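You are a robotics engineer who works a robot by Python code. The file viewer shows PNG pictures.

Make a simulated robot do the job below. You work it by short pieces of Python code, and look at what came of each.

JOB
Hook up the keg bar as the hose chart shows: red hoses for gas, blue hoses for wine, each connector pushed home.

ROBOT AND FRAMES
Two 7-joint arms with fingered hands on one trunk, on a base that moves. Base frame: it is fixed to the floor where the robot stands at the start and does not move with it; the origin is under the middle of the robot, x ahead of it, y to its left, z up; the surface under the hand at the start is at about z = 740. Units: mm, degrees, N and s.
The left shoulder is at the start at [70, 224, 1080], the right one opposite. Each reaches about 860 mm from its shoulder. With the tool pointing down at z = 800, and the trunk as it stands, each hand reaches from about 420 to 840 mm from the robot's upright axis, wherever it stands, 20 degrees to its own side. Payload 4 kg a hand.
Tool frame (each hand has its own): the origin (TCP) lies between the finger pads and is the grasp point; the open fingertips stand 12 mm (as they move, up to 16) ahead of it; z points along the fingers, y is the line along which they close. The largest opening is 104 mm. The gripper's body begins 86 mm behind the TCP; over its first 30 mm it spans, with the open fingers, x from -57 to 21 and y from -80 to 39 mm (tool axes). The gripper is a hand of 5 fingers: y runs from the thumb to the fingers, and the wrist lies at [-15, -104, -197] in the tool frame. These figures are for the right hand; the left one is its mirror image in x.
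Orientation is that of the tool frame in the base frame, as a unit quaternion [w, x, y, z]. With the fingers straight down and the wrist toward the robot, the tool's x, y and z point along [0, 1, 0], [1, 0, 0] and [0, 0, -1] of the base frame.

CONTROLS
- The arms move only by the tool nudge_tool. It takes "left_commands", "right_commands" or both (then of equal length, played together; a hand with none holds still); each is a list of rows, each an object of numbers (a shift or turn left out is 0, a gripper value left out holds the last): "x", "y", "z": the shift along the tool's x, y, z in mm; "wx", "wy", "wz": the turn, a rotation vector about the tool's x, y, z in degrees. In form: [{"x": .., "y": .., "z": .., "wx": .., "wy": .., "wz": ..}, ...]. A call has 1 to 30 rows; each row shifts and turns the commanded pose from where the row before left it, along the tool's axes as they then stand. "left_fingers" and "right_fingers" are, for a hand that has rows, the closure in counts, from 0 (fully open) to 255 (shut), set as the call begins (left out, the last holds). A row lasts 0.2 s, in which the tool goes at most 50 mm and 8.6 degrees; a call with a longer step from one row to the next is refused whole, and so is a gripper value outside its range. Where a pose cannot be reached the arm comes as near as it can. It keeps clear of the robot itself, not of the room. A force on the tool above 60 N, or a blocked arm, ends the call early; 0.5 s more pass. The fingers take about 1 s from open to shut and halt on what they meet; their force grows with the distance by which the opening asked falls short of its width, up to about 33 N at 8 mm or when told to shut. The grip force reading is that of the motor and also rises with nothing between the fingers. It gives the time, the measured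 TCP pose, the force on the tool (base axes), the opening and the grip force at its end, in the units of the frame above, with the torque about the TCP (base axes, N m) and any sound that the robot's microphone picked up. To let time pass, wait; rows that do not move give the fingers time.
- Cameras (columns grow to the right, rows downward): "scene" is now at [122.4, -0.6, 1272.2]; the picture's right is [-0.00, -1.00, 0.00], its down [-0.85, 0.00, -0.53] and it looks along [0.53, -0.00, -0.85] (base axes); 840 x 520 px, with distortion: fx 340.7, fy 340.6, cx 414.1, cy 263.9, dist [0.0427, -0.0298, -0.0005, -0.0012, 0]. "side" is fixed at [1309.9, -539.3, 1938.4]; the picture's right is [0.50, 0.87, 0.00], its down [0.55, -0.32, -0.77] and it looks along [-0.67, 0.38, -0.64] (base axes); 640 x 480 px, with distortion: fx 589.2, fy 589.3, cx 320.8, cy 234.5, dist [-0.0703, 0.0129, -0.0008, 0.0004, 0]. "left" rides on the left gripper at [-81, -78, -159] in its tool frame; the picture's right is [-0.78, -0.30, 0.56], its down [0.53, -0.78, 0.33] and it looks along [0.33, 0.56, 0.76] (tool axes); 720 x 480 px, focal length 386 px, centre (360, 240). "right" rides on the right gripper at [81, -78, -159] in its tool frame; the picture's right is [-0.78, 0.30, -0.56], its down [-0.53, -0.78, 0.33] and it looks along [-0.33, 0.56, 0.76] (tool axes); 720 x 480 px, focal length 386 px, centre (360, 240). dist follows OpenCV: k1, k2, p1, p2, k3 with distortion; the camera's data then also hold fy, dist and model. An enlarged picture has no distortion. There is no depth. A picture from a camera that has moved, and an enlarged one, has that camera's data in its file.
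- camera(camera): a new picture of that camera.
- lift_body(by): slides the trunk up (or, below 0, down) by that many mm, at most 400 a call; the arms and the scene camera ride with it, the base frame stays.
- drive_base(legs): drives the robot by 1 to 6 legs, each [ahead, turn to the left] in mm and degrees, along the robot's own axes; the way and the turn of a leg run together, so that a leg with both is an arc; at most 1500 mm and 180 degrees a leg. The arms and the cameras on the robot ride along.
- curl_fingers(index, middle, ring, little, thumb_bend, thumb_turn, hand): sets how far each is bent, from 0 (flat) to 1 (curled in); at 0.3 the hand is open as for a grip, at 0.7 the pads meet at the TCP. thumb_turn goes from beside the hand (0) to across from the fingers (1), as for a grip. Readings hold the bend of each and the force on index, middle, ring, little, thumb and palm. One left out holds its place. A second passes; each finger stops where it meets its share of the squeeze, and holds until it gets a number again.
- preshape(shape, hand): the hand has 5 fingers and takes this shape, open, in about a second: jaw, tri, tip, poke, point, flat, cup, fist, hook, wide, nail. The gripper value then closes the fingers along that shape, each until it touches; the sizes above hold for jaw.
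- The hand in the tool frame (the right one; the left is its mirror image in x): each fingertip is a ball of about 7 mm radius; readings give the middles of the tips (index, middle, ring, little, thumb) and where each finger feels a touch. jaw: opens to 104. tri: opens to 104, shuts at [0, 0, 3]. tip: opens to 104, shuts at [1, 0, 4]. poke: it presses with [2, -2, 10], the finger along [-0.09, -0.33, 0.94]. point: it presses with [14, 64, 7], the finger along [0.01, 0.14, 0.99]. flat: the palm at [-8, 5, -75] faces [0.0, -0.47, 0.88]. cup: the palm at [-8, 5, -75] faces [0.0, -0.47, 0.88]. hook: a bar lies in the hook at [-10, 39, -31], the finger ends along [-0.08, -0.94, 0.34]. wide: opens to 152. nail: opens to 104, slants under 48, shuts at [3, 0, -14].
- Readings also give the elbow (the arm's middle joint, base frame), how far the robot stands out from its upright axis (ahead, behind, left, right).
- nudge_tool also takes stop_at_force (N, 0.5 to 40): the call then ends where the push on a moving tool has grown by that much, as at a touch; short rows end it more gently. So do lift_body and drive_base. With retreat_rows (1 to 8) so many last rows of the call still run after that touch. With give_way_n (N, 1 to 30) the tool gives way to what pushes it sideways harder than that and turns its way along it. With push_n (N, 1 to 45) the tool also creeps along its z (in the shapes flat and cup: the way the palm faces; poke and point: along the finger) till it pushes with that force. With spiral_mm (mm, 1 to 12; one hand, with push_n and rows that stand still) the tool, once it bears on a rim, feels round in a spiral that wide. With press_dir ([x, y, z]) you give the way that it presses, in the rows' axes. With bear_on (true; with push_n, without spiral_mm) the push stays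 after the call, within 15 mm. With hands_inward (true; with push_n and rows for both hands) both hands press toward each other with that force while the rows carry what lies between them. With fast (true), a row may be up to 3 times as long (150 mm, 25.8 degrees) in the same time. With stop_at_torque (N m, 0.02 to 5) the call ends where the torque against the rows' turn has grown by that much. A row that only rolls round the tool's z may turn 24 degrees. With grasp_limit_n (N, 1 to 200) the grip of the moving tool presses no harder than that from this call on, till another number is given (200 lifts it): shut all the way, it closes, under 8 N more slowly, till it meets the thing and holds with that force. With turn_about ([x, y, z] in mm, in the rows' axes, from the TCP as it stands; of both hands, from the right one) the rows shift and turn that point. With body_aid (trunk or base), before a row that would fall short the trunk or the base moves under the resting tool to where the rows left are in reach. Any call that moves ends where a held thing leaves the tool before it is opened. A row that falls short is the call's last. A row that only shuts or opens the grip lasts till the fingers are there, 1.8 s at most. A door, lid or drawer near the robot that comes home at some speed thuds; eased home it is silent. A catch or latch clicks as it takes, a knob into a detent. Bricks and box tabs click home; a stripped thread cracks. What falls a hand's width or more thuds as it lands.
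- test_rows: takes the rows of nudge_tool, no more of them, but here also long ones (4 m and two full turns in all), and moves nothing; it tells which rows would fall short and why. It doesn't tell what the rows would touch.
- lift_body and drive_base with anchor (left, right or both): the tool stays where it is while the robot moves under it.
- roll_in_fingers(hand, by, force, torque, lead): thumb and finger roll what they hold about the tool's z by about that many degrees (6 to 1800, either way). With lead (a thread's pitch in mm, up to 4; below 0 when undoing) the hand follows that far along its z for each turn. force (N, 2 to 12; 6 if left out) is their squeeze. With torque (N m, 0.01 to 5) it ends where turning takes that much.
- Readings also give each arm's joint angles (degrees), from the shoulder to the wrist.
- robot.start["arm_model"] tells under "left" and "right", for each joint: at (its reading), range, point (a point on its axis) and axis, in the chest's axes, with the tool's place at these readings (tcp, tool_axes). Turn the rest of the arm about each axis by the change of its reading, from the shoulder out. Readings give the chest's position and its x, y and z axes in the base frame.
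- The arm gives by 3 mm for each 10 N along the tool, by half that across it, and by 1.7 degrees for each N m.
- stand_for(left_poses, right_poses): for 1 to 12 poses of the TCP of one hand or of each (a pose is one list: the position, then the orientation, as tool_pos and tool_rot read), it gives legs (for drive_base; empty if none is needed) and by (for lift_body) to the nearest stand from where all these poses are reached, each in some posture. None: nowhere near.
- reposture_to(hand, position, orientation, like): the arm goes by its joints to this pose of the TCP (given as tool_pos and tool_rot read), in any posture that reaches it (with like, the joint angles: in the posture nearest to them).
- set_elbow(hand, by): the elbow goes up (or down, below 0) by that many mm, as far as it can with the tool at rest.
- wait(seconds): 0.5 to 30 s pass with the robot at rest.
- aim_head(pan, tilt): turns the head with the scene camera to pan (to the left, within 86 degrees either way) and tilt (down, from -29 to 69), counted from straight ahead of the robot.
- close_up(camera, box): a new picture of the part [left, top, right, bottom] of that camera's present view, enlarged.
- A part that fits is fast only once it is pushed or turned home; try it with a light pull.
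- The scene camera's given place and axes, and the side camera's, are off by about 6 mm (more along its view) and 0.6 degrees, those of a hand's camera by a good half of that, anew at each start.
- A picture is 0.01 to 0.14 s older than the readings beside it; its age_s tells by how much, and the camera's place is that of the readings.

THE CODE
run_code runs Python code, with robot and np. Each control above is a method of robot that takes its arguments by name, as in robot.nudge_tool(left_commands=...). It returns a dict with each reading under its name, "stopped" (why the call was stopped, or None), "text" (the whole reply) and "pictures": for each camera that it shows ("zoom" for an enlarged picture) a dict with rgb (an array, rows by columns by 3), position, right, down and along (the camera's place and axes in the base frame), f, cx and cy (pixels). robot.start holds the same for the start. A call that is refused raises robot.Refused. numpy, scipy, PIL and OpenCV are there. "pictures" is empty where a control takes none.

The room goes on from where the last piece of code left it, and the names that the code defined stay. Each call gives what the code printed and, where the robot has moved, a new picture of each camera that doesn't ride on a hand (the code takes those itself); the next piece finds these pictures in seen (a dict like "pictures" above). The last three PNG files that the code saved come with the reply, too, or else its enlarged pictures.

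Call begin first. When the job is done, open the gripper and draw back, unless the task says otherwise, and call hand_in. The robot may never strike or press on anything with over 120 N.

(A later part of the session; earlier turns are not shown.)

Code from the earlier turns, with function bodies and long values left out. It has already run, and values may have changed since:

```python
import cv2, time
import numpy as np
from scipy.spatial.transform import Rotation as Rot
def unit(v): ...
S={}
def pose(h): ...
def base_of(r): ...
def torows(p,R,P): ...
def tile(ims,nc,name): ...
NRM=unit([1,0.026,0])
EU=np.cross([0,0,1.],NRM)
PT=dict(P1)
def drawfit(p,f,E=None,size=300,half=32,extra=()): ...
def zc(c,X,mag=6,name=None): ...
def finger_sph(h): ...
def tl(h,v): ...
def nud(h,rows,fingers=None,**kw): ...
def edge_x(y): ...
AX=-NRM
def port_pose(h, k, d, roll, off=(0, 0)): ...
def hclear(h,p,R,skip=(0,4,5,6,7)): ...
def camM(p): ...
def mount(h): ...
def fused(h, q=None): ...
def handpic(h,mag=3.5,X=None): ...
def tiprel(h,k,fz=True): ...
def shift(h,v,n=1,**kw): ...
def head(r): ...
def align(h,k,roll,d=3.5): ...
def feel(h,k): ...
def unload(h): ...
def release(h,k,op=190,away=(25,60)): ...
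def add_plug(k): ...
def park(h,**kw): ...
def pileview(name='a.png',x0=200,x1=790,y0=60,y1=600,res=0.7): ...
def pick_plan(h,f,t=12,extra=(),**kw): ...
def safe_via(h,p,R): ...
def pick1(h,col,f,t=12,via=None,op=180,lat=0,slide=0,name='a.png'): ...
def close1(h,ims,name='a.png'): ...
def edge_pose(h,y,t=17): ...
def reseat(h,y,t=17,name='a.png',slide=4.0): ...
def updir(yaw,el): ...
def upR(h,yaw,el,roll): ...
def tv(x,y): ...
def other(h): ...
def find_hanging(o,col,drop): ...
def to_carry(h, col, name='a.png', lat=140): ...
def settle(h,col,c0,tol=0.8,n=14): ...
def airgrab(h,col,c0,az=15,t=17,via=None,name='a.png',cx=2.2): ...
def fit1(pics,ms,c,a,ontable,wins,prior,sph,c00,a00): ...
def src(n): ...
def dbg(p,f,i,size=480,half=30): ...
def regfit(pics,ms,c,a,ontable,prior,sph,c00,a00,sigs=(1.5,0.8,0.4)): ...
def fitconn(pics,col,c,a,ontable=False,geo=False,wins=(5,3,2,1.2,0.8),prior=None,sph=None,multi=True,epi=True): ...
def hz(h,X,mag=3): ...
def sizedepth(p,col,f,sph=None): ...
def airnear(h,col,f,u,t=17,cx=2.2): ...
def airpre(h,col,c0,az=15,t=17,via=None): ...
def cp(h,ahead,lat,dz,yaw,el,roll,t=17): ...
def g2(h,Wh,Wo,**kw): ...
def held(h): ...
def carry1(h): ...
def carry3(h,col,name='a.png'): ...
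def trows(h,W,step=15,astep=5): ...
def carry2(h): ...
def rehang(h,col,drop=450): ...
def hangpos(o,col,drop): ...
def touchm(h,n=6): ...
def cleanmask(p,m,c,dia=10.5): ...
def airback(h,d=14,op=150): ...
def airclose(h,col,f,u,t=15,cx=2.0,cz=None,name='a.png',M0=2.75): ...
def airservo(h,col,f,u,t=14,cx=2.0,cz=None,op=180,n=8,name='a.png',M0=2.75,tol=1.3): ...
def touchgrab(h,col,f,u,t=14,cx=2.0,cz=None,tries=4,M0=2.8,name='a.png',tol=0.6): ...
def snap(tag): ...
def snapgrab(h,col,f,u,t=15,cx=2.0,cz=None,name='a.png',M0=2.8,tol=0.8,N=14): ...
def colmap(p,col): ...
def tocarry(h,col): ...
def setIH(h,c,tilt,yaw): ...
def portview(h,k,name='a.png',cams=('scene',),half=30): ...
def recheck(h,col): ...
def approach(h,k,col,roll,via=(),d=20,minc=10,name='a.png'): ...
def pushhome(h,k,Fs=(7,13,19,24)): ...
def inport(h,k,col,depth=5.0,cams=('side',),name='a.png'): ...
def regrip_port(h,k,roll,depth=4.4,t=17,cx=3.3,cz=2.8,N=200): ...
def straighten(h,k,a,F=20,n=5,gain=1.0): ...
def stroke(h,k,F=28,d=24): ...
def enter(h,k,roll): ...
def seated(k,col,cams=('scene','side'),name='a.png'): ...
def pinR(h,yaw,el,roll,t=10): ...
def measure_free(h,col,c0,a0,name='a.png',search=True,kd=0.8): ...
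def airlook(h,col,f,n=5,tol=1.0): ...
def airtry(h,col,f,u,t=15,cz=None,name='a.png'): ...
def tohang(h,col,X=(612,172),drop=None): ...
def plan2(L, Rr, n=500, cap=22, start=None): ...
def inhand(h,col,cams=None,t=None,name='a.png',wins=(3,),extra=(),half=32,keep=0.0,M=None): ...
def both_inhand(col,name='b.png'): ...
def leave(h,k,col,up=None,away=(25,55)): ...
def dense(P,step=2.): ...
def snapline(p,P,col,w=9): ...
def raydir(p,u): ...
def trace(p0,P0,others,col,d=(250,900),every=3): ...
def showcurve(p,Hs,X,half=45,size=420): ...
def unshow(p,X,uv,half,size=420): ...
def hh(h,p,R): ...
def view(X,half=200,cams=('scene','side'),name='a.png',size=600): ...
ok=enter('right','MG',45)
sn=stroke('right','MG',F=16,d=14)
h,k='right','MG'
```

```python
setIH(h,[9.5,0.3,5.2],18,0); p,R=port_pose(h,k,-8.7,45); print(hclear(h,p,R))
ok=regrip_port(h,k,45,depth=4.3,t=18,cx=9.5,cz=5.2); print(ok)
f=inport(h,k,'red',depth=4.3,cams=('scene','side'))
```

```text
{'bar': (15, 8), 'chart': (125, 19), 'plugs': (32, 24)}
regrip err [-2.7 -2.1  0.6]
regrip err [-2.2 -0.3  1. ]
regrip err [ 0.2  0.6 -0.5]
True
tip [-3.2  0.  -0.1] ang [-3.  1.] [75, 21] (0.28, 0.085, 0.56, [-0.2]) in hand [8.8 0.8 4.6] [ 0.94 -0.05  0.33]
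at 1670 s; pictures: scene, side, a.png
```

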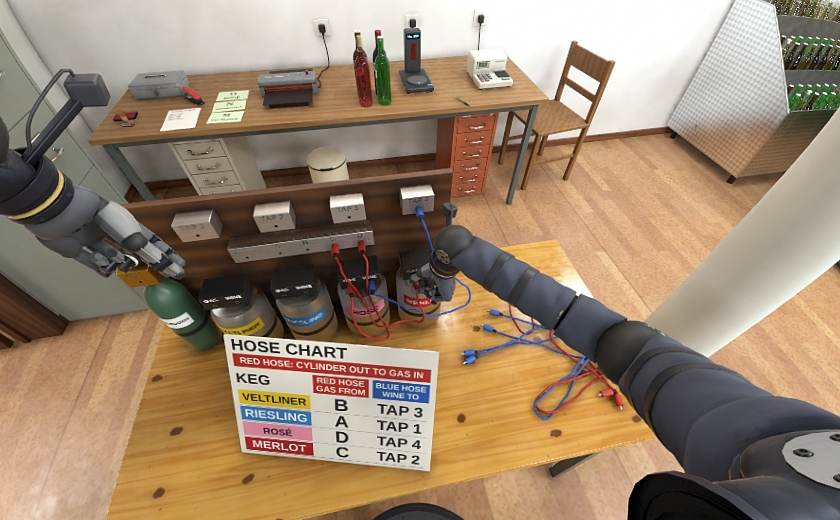

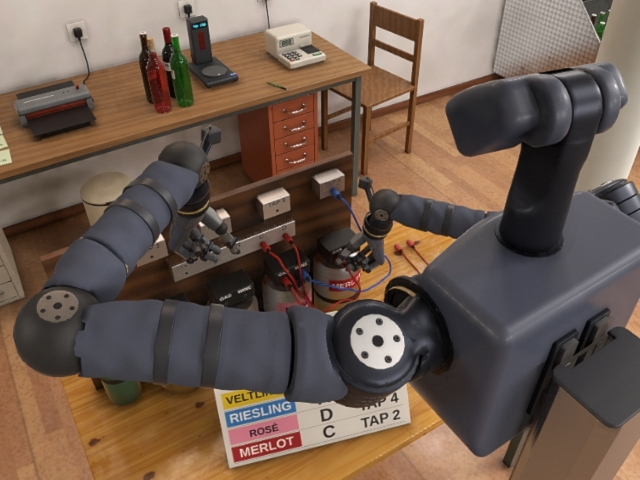

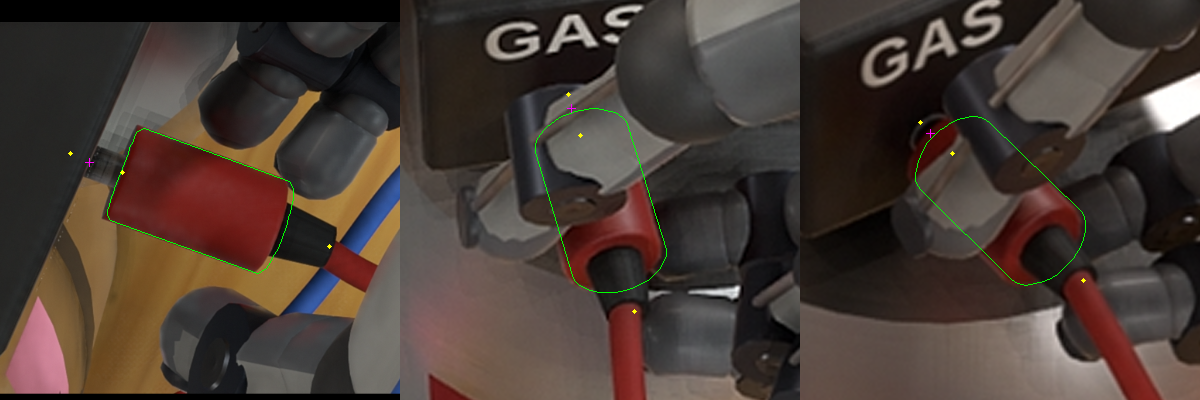

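```python
shift(h,NRM*1.2)
nud(h,[{}]*6,255,grasp_limit_n=28); touchm(h,2); print(S[h+'_force'])
ims=portview(h,k,name=None)
sn=stroke(h,k,F=28,d=24); print(sn); ims+=portview(h,k,name=None); tile(ims,4,'a.png'); touchm(h,2)
```

```text
touch z [5.2 2.8 2. ] M 3.33 dz [ 0.1 -1.4 -1. ] dx [1.  0.2 1. ] x [10.4 -7.2  1. ] y [ 9.3  6.4 -6.2] gap 4.3 F [14.7, 13.3, 27.0]
[2.1, 1.0, 0.2]
stroke None True [9.0, 1.9, 1.6] [-6.61  2.64 -7.03] [[9.6, 10.2, 3.3], [-8.6, 11.5, 4.5], [-5.8, -9.8, 2.3]] [14.5, 18.3, 0.1, 0.0, 29.4, 0.0]
False
   touch z [3.8 3.7 1.8] M 3.08 dz [ 0.5 -0.8 -0.5] dx [-0.6  1.8  0.7] x [ 9.  -6.8 -5.1] y [ 6.2  7.9 -6.1] gap 3.4 F [14.3, 18.3, 29.6]
at 1676 s; pictures: scene, side, a.png
```

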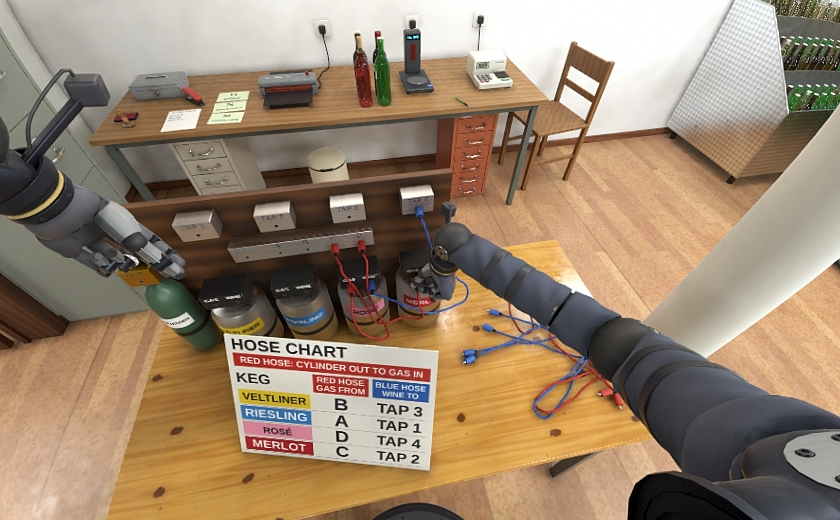

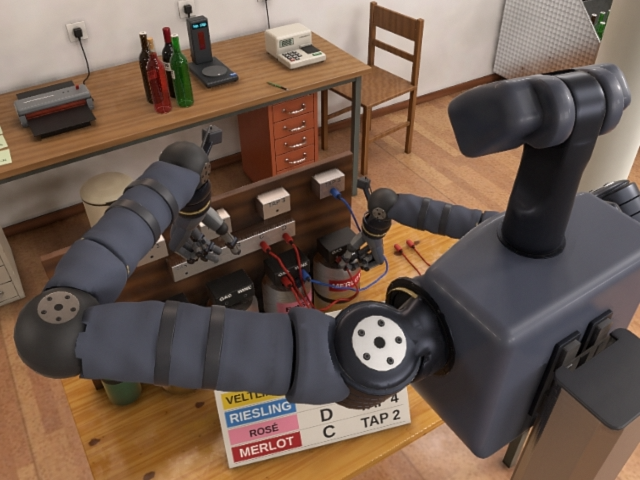

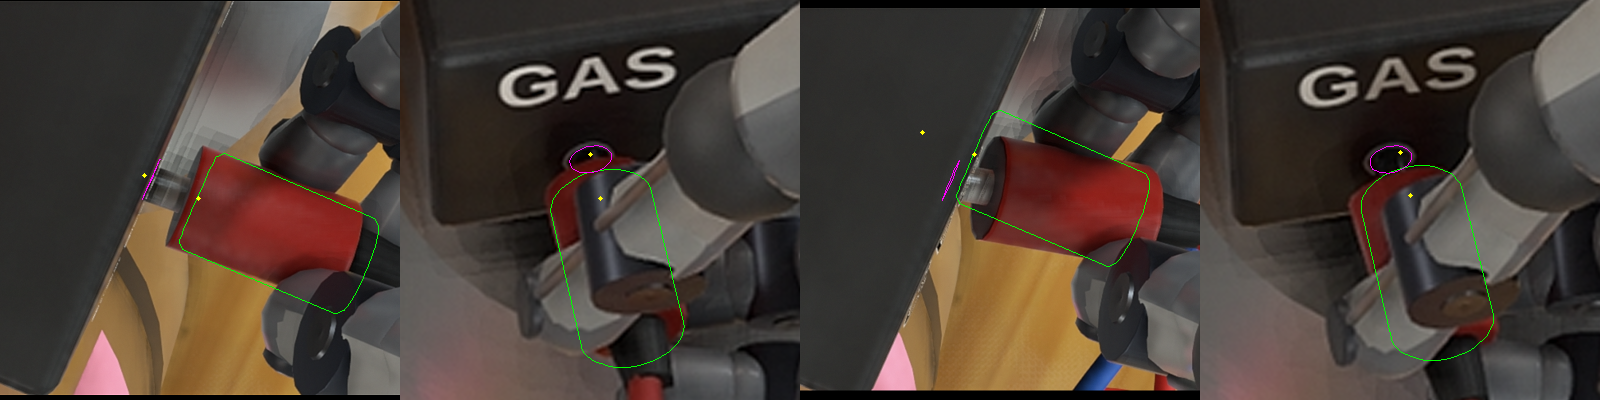

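```python
print(S[h+'_force'], tiprel(h,k), tiprel(h,k,fz=False), base_of(S)); 
print(S['text'][:1500] if 'text' in S else '')
ims=portview(h,k,cams=('scene','side'),half=24,name=None); tile([cv2.resize(i,(600,600),interpolation=cv2.INTER_CUBIC) for i in ims],3,'a.png')
```

```text
[10.9, 2.5, 2.2] (array([-6.51,  2.67, -7.04]), array([-0.05, -1.27])) (array([-6.89,  2.74, -7.12]), array([-0.1 , -1.32])) (1024.1, -61.2, -177.24861522249353, 1398.8)
t: 1676.3
left_tool_pos: [564.2, -312.2, 1265.6]
left_tool_rot: [-0.282, 0.875, -0.393, -0.002]
left_force: [0.2, -0.4, -0.3]
left_mean force: [-0.09, -0.04, -0.43]
left_torque: [0.02, -0.01, 0.02]
left_finger_gap: 32.5
left_grip_force: 0.0
left_shape: tri
left_bend: [0.57, 0.58, 0.95, 0.97, 0.57, 1.0]
left_finger forces: [0.0, 0.1, 0.1, 0.0, 0.0, 0.1]
left_fingertips: [[-8.4, 23.5, 4.0], [8.0, 22.7, 3.5], [25.0, -8.2, -55.1], [37.5, -7.5, -61.5], [0.3, -24.1, 4.4]]
left_joint angles: [116.5, 62.8, -107.3, 115.2, 96.1, -78.4, 94.5]
left_elbow: [824.7, -583.1, 1470.1]
right_tool_pos: [411.7, 32.0, 953.6]
right_tool_rot: [-0.129, 0.051, 0.916, -0.376]
right_force: [10.9, 2.5, 2.2]
right_mean force: [10.67, 2.79, 2.85]
right_torque: [-0.07, -0.06, -0.1]
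right_finger_gap: 3.4
right_grip_force: 28.3
right_shape: tri
right_bend: [0.67, 0.66, 1.0, 1.0, 0.68, 1.0]
right_finger forces: [14.3, 18.3, 0.0, 0.1, 29.6, 0.0]
right_fingertips: [[9.6, 10.2, 3.3], [-8.6, 11.5, 4.5], [-25.5, -5.0, -66.0], [-36.6, -6.0, -71.0], [-5.8, -9.8, 2.3]]
right_touch: [[8.8, 5.9, 3.8], [-6.9, 7.7, 3.6], -, -, [-4.9, -5.8, 1.4]]
right_joint angles: [39.1, 23.8, -48.9, 77.0, 40.0, -76.9, 139.1]
right_elbow: [727.0, 267.9, 1168.7]
right joints allow a turn about the tool's z of: [80.0, -190.0]
trunk travel left (down, up): [-894.0, 46.0]
robot x, y, heading: [1021.2, -63.2, -177.3]
stands out: [625.0, 270.0, 582.0, 426.0]
chest position: [1024.1, -61.2, 1398.8]
chest axes: [[-0.9988, -0.048, 0.002], [0.048,
at 1676 s; pictures: a.png
```

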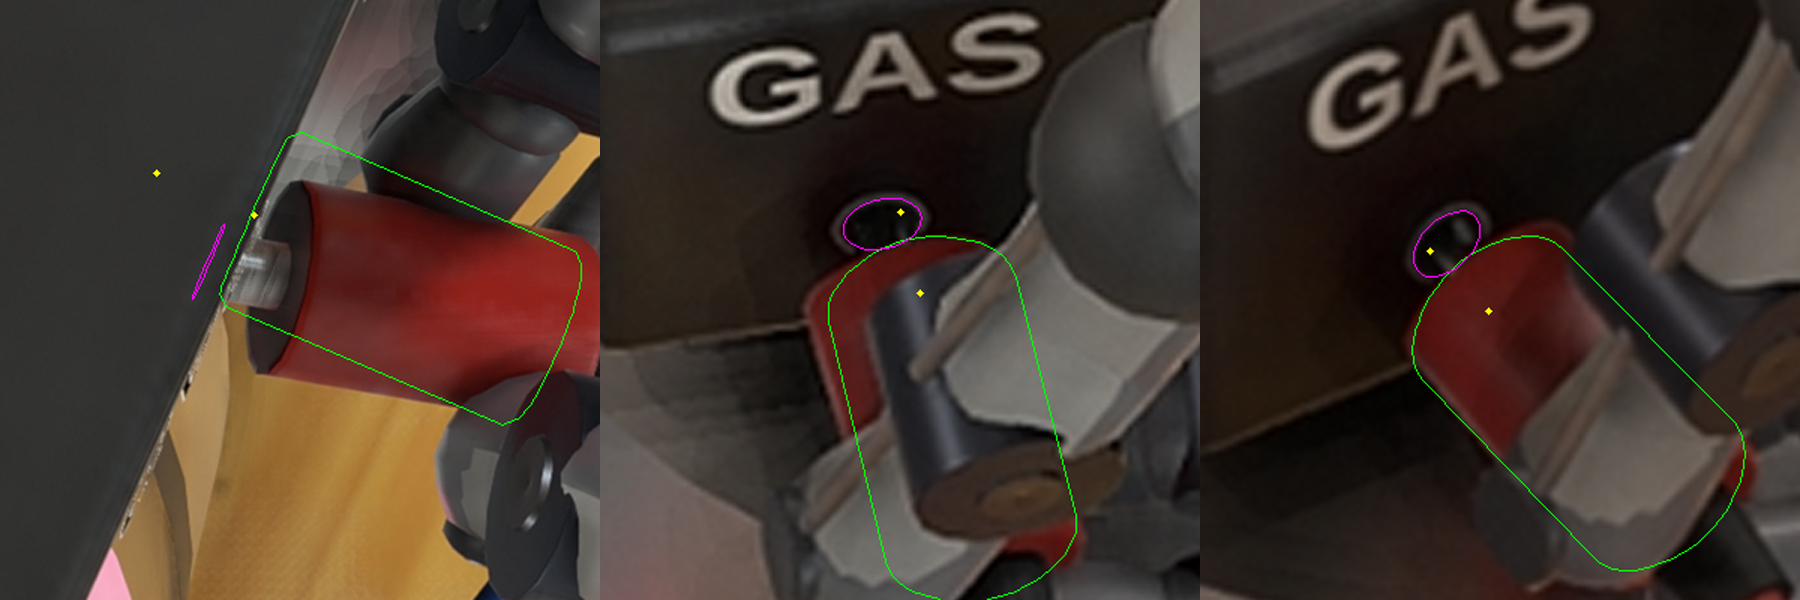

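```python
f=inport(h,k,'red',depth=4.3,cams=('scene','side'),name=None); ims=f['ims']
e,_=tiprel(h,k); shift(h,-(EU*e[1]+np.array([0,0,e[2]]))*0.85,n=4); nud(h,[{}]*2); print(tiprel(h,k),S[h+'_force'])
f=inport(h,k,'red',depth=4.3,cams=('scene','side'),name=None); tile(ims+f['ims'],3,'a.png'); touchm(h,2)
```

```text
tip [-0.5  0.   0. ] ang [-11.   3.] [43, 9] (0.3, 0.152, 1.38, [3.2]) in hand [ 5.7 -2.3 -1. ] [ 0.91 -0.19  0.38]
(array([-8.04,  2.36, -5.07]), array([ 0.2 , -1.63])) [8.8, 4.0, -0.2]
tip [-2.3 -0.6 -0.1] ang [-10.  -1.] [50, 0] (0.27, 0.152, 5.75, [3.0]) in hand [ 5.6 -2.2 -0.5] [ 0.9  -0.13  0.43]
   touch z [4.  3.6 2.3] M 3.32 dz [ 1.  -1.6  0.7] dx [-1.4  0.   2. ] x [ 11.7 -10.6  -5.1] y [ 5.6  7.8 -4.8] gap 3.3 F [15.5, 15.1, 28.6]
at 1679 s; pictures: scene, side, a.png
```

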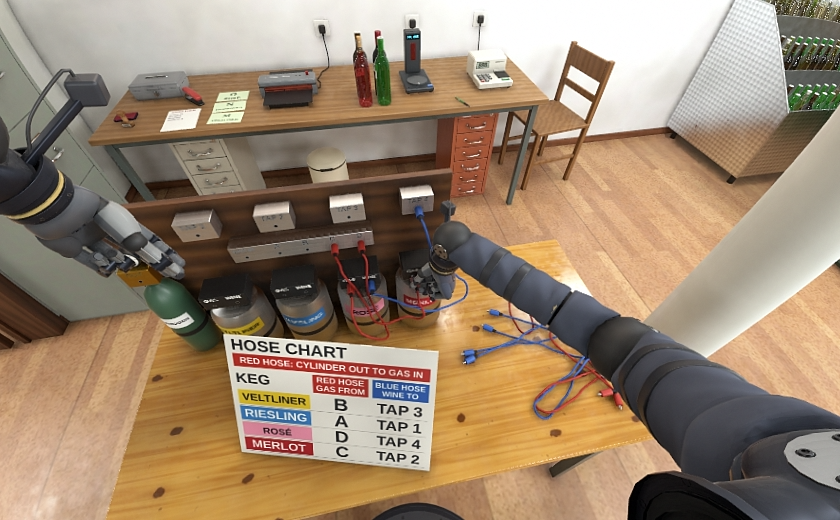

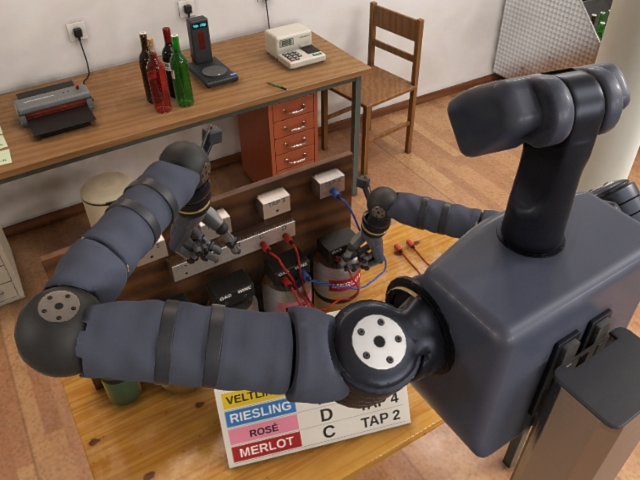

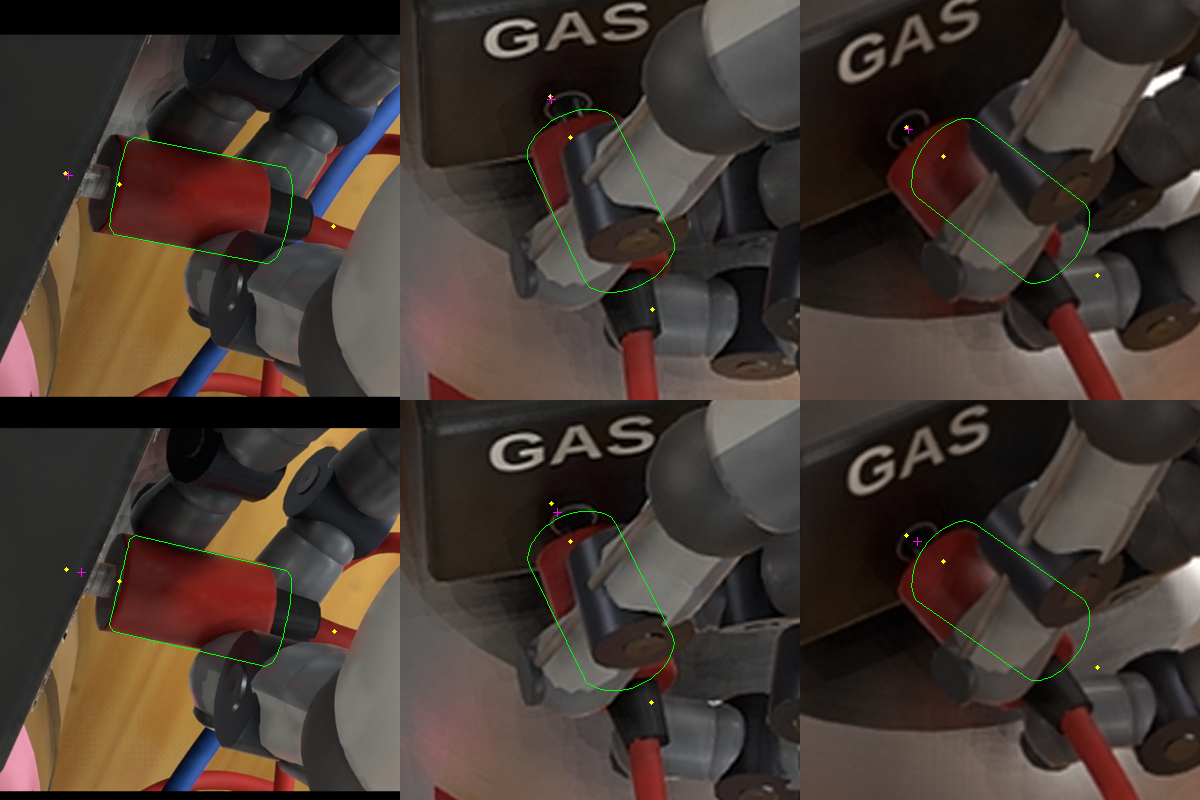

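```python
print(src('shift')[1]); print(src('nud')[1]); print(src('fitconn')[1])
def inport2(h,k,col,starts=((0,0),(0,15),(10,10),(-10,10),(0,-12)),depth=4.5,name='a.png'):
    X=PT[k]+NRM*17; pics=[hz(h,X,4)]+[zc(c,X,mag=6) for c in ('scene','side')]; hole=PT[k]; best=None
    def pr(cc,aa):
        s=((hole-cc)@NRM)/(aa@NRM); q=cc+aa*s-hole; return np.r_[(q@EU)*0.4,q[2]*0.4]
    for yw,el in starts:
        a=unit(AX+EU*np.tan(np.radians(yw))+np.array([0,0,np.tan(np.radians(el))]))
        try: f=fitconn(pics,col,hole-a*(21.95-depth),a,sph=finger_sph(h),prior=pr,wins=(3,))
        except Exception as ex: print(ex); continue
        d=f['c']+f['a']*21.95-hole
        print((yw,el),'tip',np.round([d@NRM,d@EU,d[2]],1),'ang',np.degrees([f['a']@EU,f['a'][2]]).round(0),f['n'],f['rms'])
        sc=sum(f['n'])/(0.15+f['rms'][0])
        if best is None or sc>best[0]: best=(sc,f)
    f=best[1]; f['ims']=[drawfit(q,f,size=400,extra=[hole]) for q in pics]
    if name: tile(f['ims'],3,name)
    return f
f=inport2(h,k,'red')
```

```text
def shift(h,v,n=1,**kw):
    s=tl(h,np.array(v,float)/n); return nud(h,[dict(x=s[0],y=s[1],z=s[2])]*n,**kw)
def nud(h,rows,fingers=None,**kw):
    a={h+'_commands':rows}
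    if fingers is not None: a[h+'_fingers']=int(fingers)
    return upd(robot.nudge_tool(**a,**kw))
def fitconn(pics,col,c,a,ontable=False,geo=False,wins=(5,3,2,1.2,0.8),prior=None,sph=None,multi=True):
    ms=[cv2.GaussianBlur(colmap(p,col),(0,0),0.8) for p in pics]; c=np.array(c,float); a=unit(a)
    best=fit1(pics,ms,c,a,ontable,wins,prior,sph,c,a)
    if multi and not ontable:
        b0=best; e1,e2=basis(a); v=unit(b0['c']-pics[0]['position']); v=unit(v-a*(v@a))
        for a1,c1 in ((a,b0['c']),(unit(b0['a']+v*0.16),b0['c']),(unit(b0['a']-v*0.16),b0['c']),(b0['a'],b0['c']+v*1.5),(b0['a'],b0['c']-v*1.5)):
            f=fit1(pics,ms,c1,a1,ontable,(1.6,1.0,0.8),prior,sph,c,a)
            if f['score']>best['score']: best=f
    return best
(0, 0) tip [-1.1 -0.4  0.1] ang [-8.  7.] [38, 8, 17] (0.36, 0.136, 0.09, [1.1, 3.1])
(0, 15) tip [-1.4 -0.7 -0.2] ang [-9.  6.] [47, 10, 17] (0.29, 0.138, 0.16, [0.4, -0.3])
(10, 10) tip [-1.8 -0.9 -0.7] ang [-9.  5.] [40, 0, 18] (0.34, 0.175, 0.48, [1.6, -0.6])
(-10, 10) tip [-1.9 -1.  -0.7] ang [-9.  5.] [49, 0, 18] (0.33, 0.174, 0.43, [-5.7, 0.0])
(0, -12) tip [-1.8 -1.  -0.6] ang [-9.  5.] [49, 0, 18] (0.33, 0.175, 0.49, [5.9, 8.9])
at 1679 s; pictures: a.png
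```

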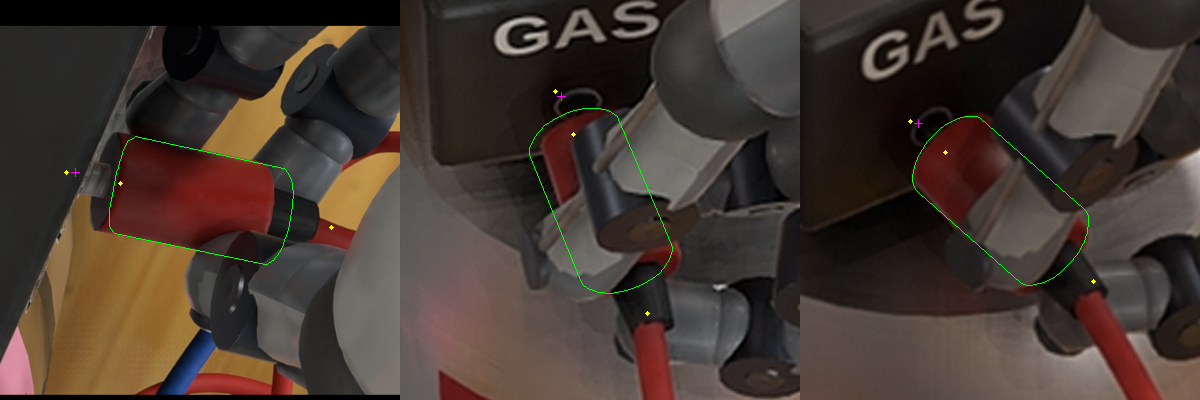

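```python
shift(h,NRM*1.5,n=2); nud(h,[{}]); print(tiprel(h,k)[0],S[h+'_force'])
for i in range(2):
    shift(h,np.array([0,0,2.2])-EU*0.5,n=2); nud(h,[{}]); print(tiprel(h,k)[0],S[h+'_force'],S[h+'_finger forces'])
ims=portview(h,k,cams=('scene','side'),half=24,name=None); tile([cv2.resize(i,(500,500),interpolation=cv2.INTER_CUBIC) for i in ims],3,'a.png'); touchm(h,2)
```

```text
[-7.78  2.26 -4.96] [8.0, 4.7, 1.1]
[-7.17  1.72 -2.46] [7.7, 5.2, -0.9] [17.0, 14.8, 0.0, 0.0, 27.6, 0.0]
[-7.29  2.93 -2.37] [7.5, 4.7, -2.2] [17.1, 14.1, 0.0, 0.0, 26.7, 0.0]
   touch z [4.2 2.8 2.2] M 3.02 dz [ 0.4 -2.4  0.3] dx [-1.1 -0.2  1.1] x [ 13.  -10.9  -4.6] y [ 7.2  7.1 -4.8] gap 3.3 F [17.1, 14.1, 27.0]
at 1682 s; pictures: scene, side, a.png
```

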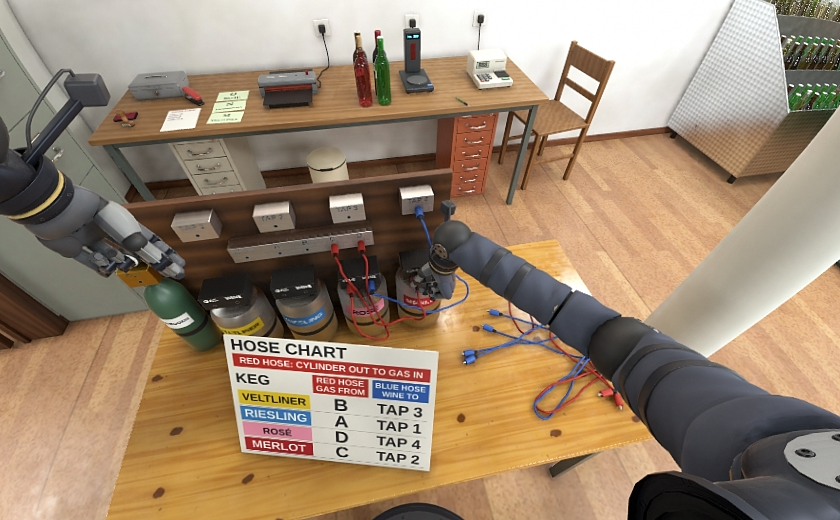

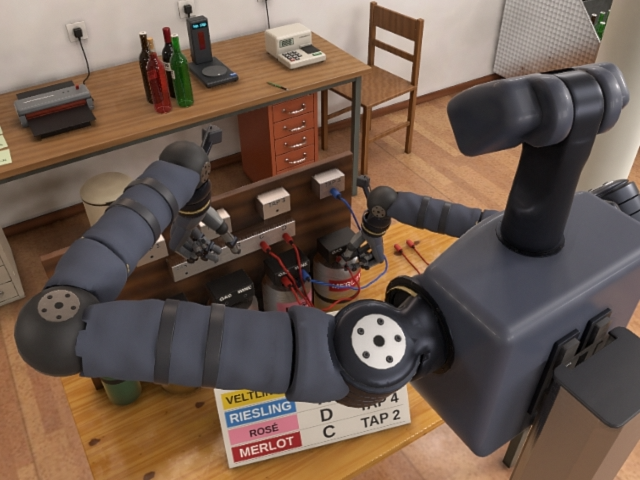

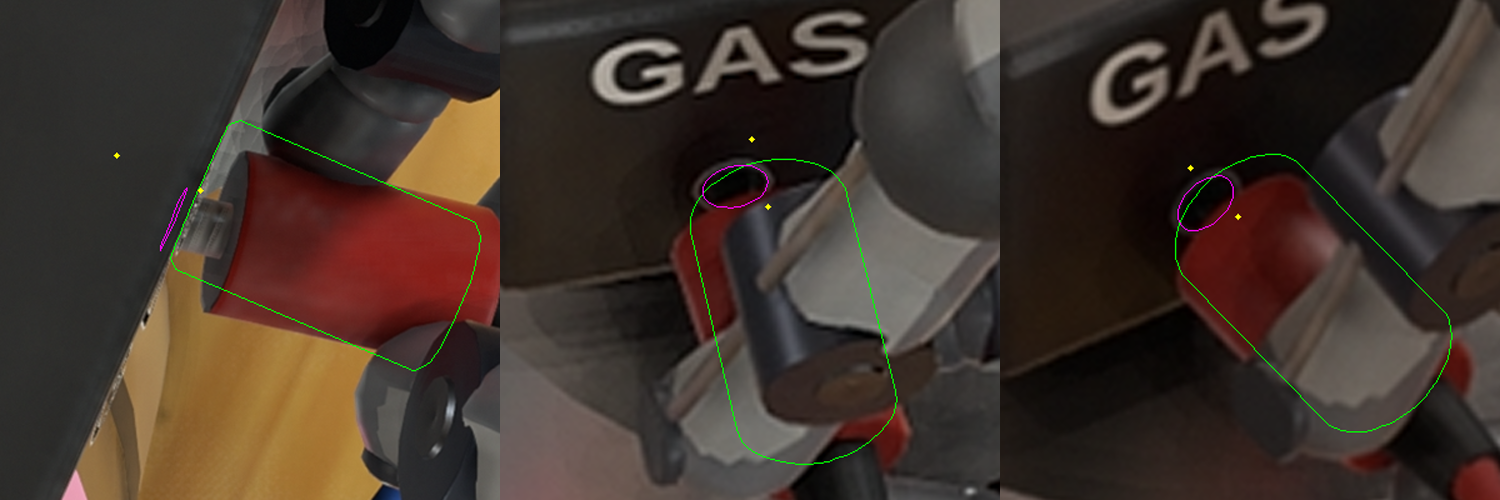

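```python
def pivot(h,X,rv,n=5,add=(0,0,0),**kw):
    # turn the commanded pose about the base point X by the rotation vector rv (base axes, degrees)
    p,R=fused(h); rv=np.radians(np.array(rv,float)); P=[]
    for i in range(1,n+1):
        Q=Rot.from_rotvec(rv*i/n).as_matrix(); P.append((X+Q@(p-X)+np.array(add)*i/n,Q@R))
    return nud(h,torows(p,R,P),**kw)
p,R=pose(h); pivot(h,PT[k],R[:,2]*10,n=6,add=R[:,1]*2.0); nud(h,[{}]*2); print(tiprel(h,k)[0],S[h+'_force']); touchm(h,2)
f=inport2(h,k,'red',starts=((0,0),(-5,5)))
```

```text
[-6.55  5.51 -2.99] [6.4, 5.1, 0.4]
   touch z [5.3 1.3 0.6] M 2.42 dz [ 1.2 -3.9 -0. ] dx [-2.9 -0.5  2.4] x [ 12.8 -11.2  -4. ] y [ 8.2 10.4 -2.1] gap 3.1 F [17.5, 13.3, 25.4]
(0, 0) tip [-2.3 -0.2 -0.7] ang [-12.  -4.] [41, 3, 24] (0.29, 0.123, 0.72, [3.8, 2.4])
(-5, 5) tip [-2.5 -0.6 -1.2] ang [-12.  -4.] [48, 16, 23] (0.37, 0.107, 0.37, [-2.8, -0.5])
at 1685 s; pictures: scene, side, a.png
```

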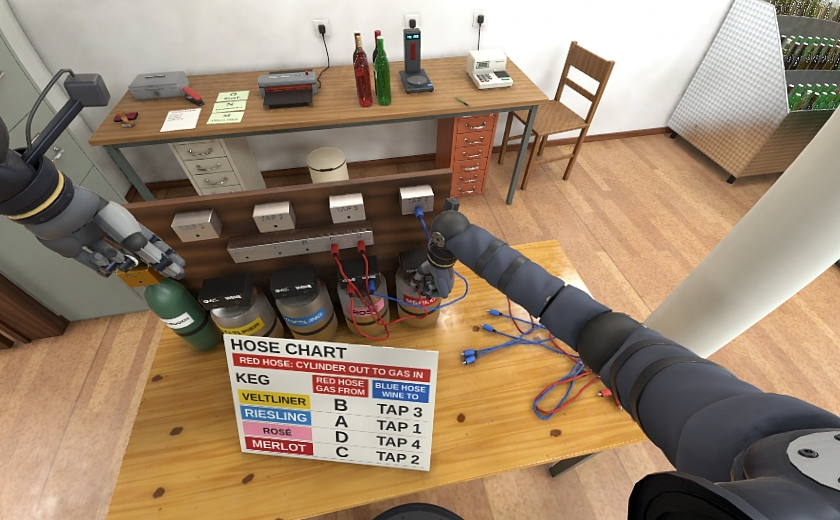

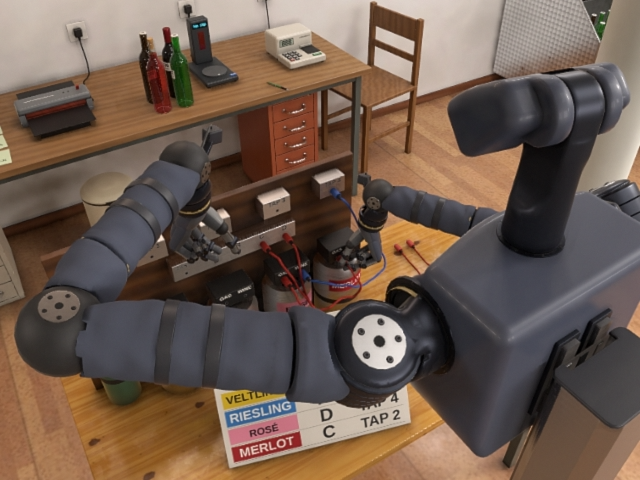

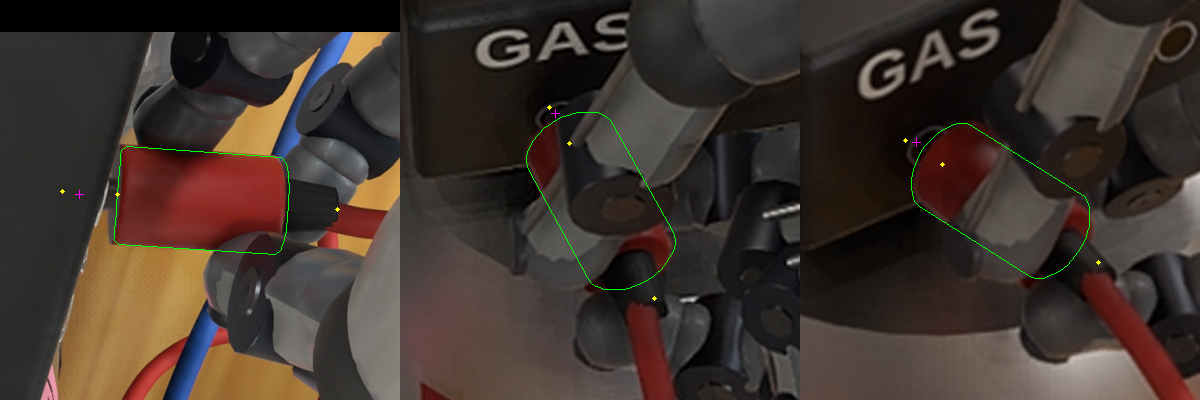

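```python
nud(h,[{}]*4,255,grasp_limit_n=10); touchm(h,2); print(tiprel(h,k)[0],S[h+'_force'])
f=inport2(h,k,'red',starts=((0,0),),name=None); ims=f['ims']
nud(h,[{}]*4,255,grasp_limit_n=4); touchm(h,2); print(tiprel(h,k)[0],S[h+'_force'])
f=inport2(h,k,'red',starts=((0,0),),name=None); tile(ims+f['ims'],3,'a.png')
```

```text
touch z [5.4 3.  1.7] M 3.40 dz [-0.3 -1.5 -0.4] dx [-0.4  3.4  2. ] x [ 9.4 -5.6 -2.8] y [10.2 10.  -2.8] gap 2.6 F [9.8, 13.7, 10.3]
[-6.09  2.4  -3.05] [9.1, 2.8, -0.2]
(0, 0) tip [-3.2 -1.1  0.4] ang [-9. -5.] [50, 0, 3] (0.23, 0.191, 0.54, [3.2, 3.2])
   touch z [5.  3.7 3. ] M 3.88 dz [ 0.1 -0.7  0.7] dx [-0.4  2.5  1.4] x [ 9.1 -5.8 -1.8] y [ 9.4  7.9 -3.8] gap 2.0 F [5.6, 10.3, 5.3]
[-5.41  1.63 -2.31] [8.0, 2.7, -1.3]
(0, 0) tip [-2.3 -1.  -0.2] ang [-3. -0.] [44, 9, 3] (0.27, 0.153, 0.63, [-2.8, 0.9])
at 1689 s; pictures: scene, side, a.png
```

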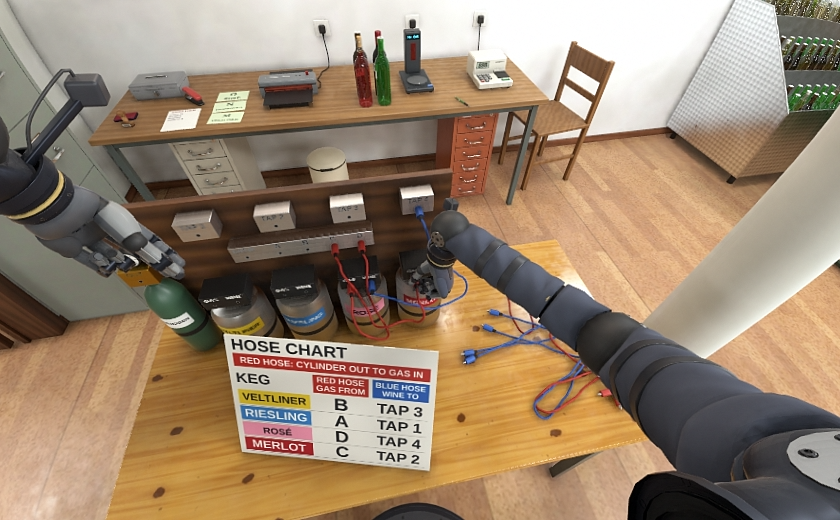

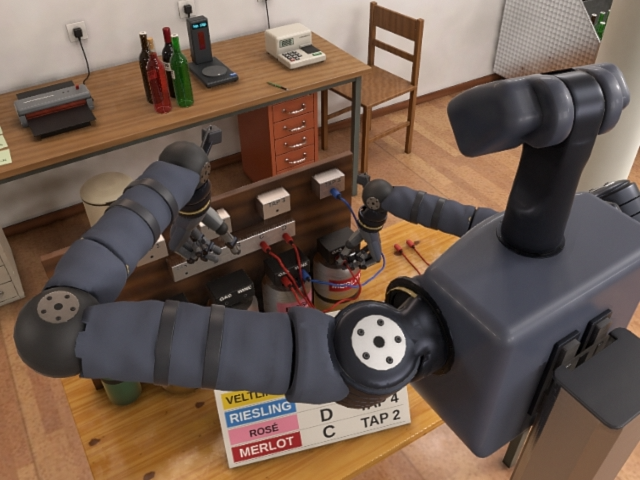

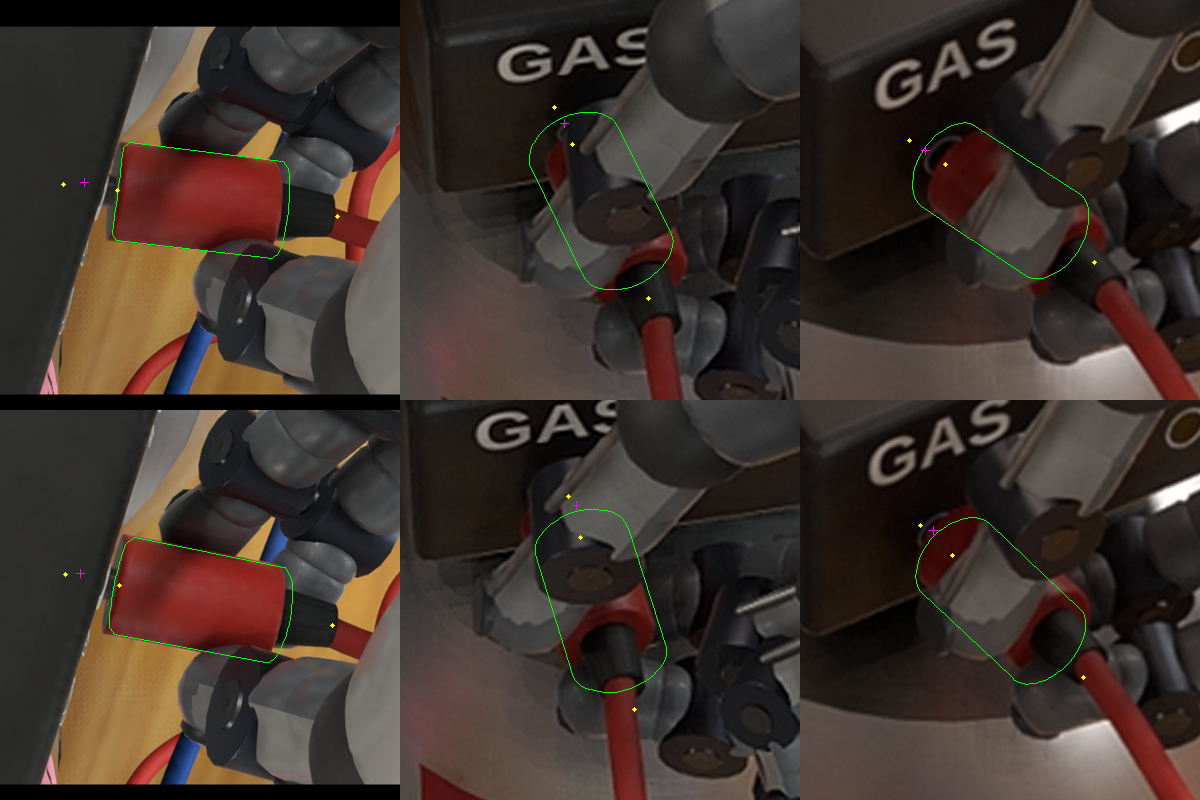

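```python
nud(h,[{}]*3,255,grasp_limit_n=9); touchm(h,1)
r=shift(h,AX*9,n=4,stop_at_force=14); e,a=tiprel(h,k); print('stroke',r.get('heard'),bool(r['stopped']),S[h+'_force'],e); touchm(h,2)
f=inport2(h,k,'red',starts=((0,0),),depth=6)
```

```text
touch z [4.7 3.5 2.7] M 3.63 dz [-0.2 -1.4 -0.4] dx [-0.5  2.1  0.8] x [ 9.  -5.9 -2.3] y [ 9.   8.5 -4.7] gap 2.5 F [8.2, 12.8, 9.9]
stroke snap False [15.5, 0.9, -2.9] [-10.62   0.72  -2.95]
   touch z [5.1 4.  2. ] M 3.68 dz [-0.4 -1.3 -1.1] dx [-0.5  4.   1. ] x [ 9.2 -5.4 -2.2] y [ 9.   8.  -3.7] gap 2.5 F [8.5, 17.3, 9.9]
(0, 0) tip [-2.7 -0.7  0.3] ang [-3. -1.] [37, 11, 0] (0.3, 0.187, 0.6, [-1.7, 2.9])
at 1692 s; pictures: scene, side, a.png
```

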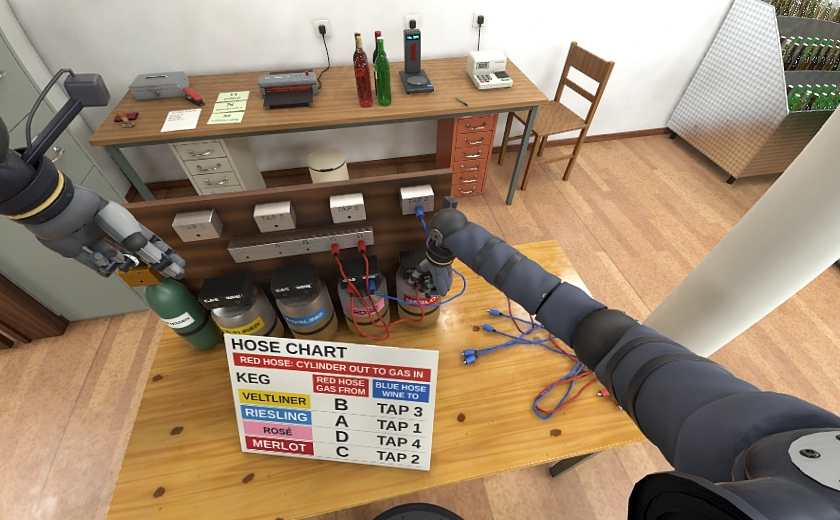

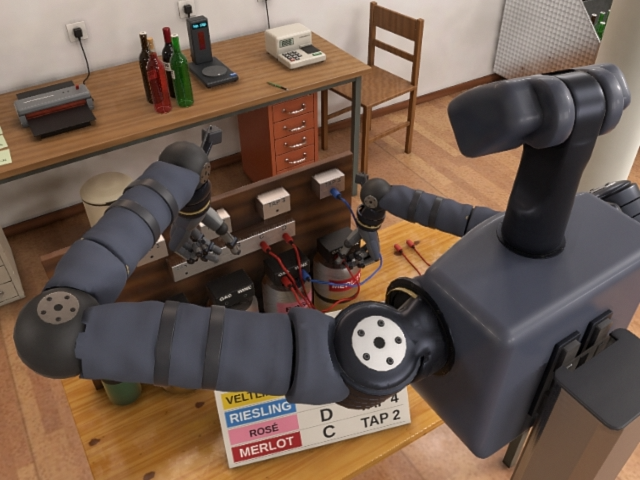

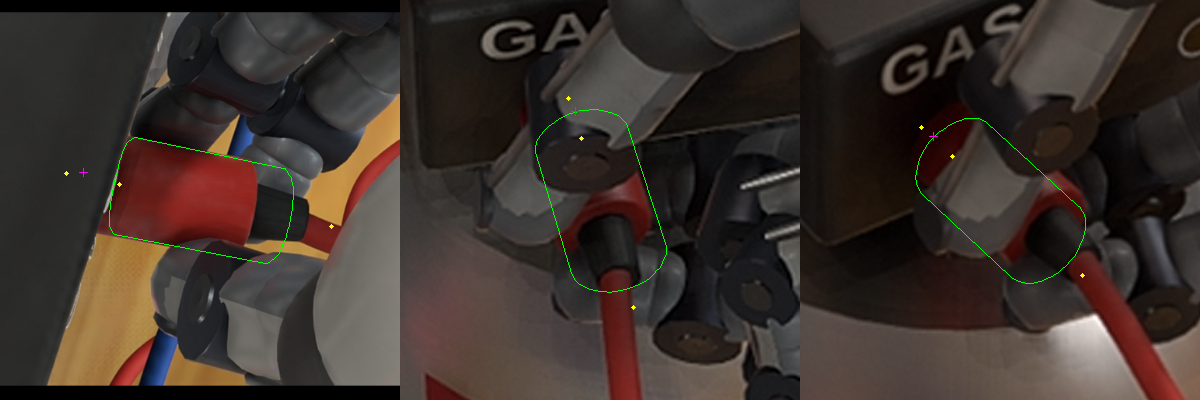

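```python
nud(h,[{}]*2,255,grasp_limit_n=12)
ok=release(h,k,away=(25,45)); print(ok)
view(PT['MG']+[30,20,30],half=130)
```

```text
pull [] [-3.4, -0.4, -3.0] [-8.79  1.31 -0.72]
out []
True
at 1702 s; pictures: scene, side, a.png
```

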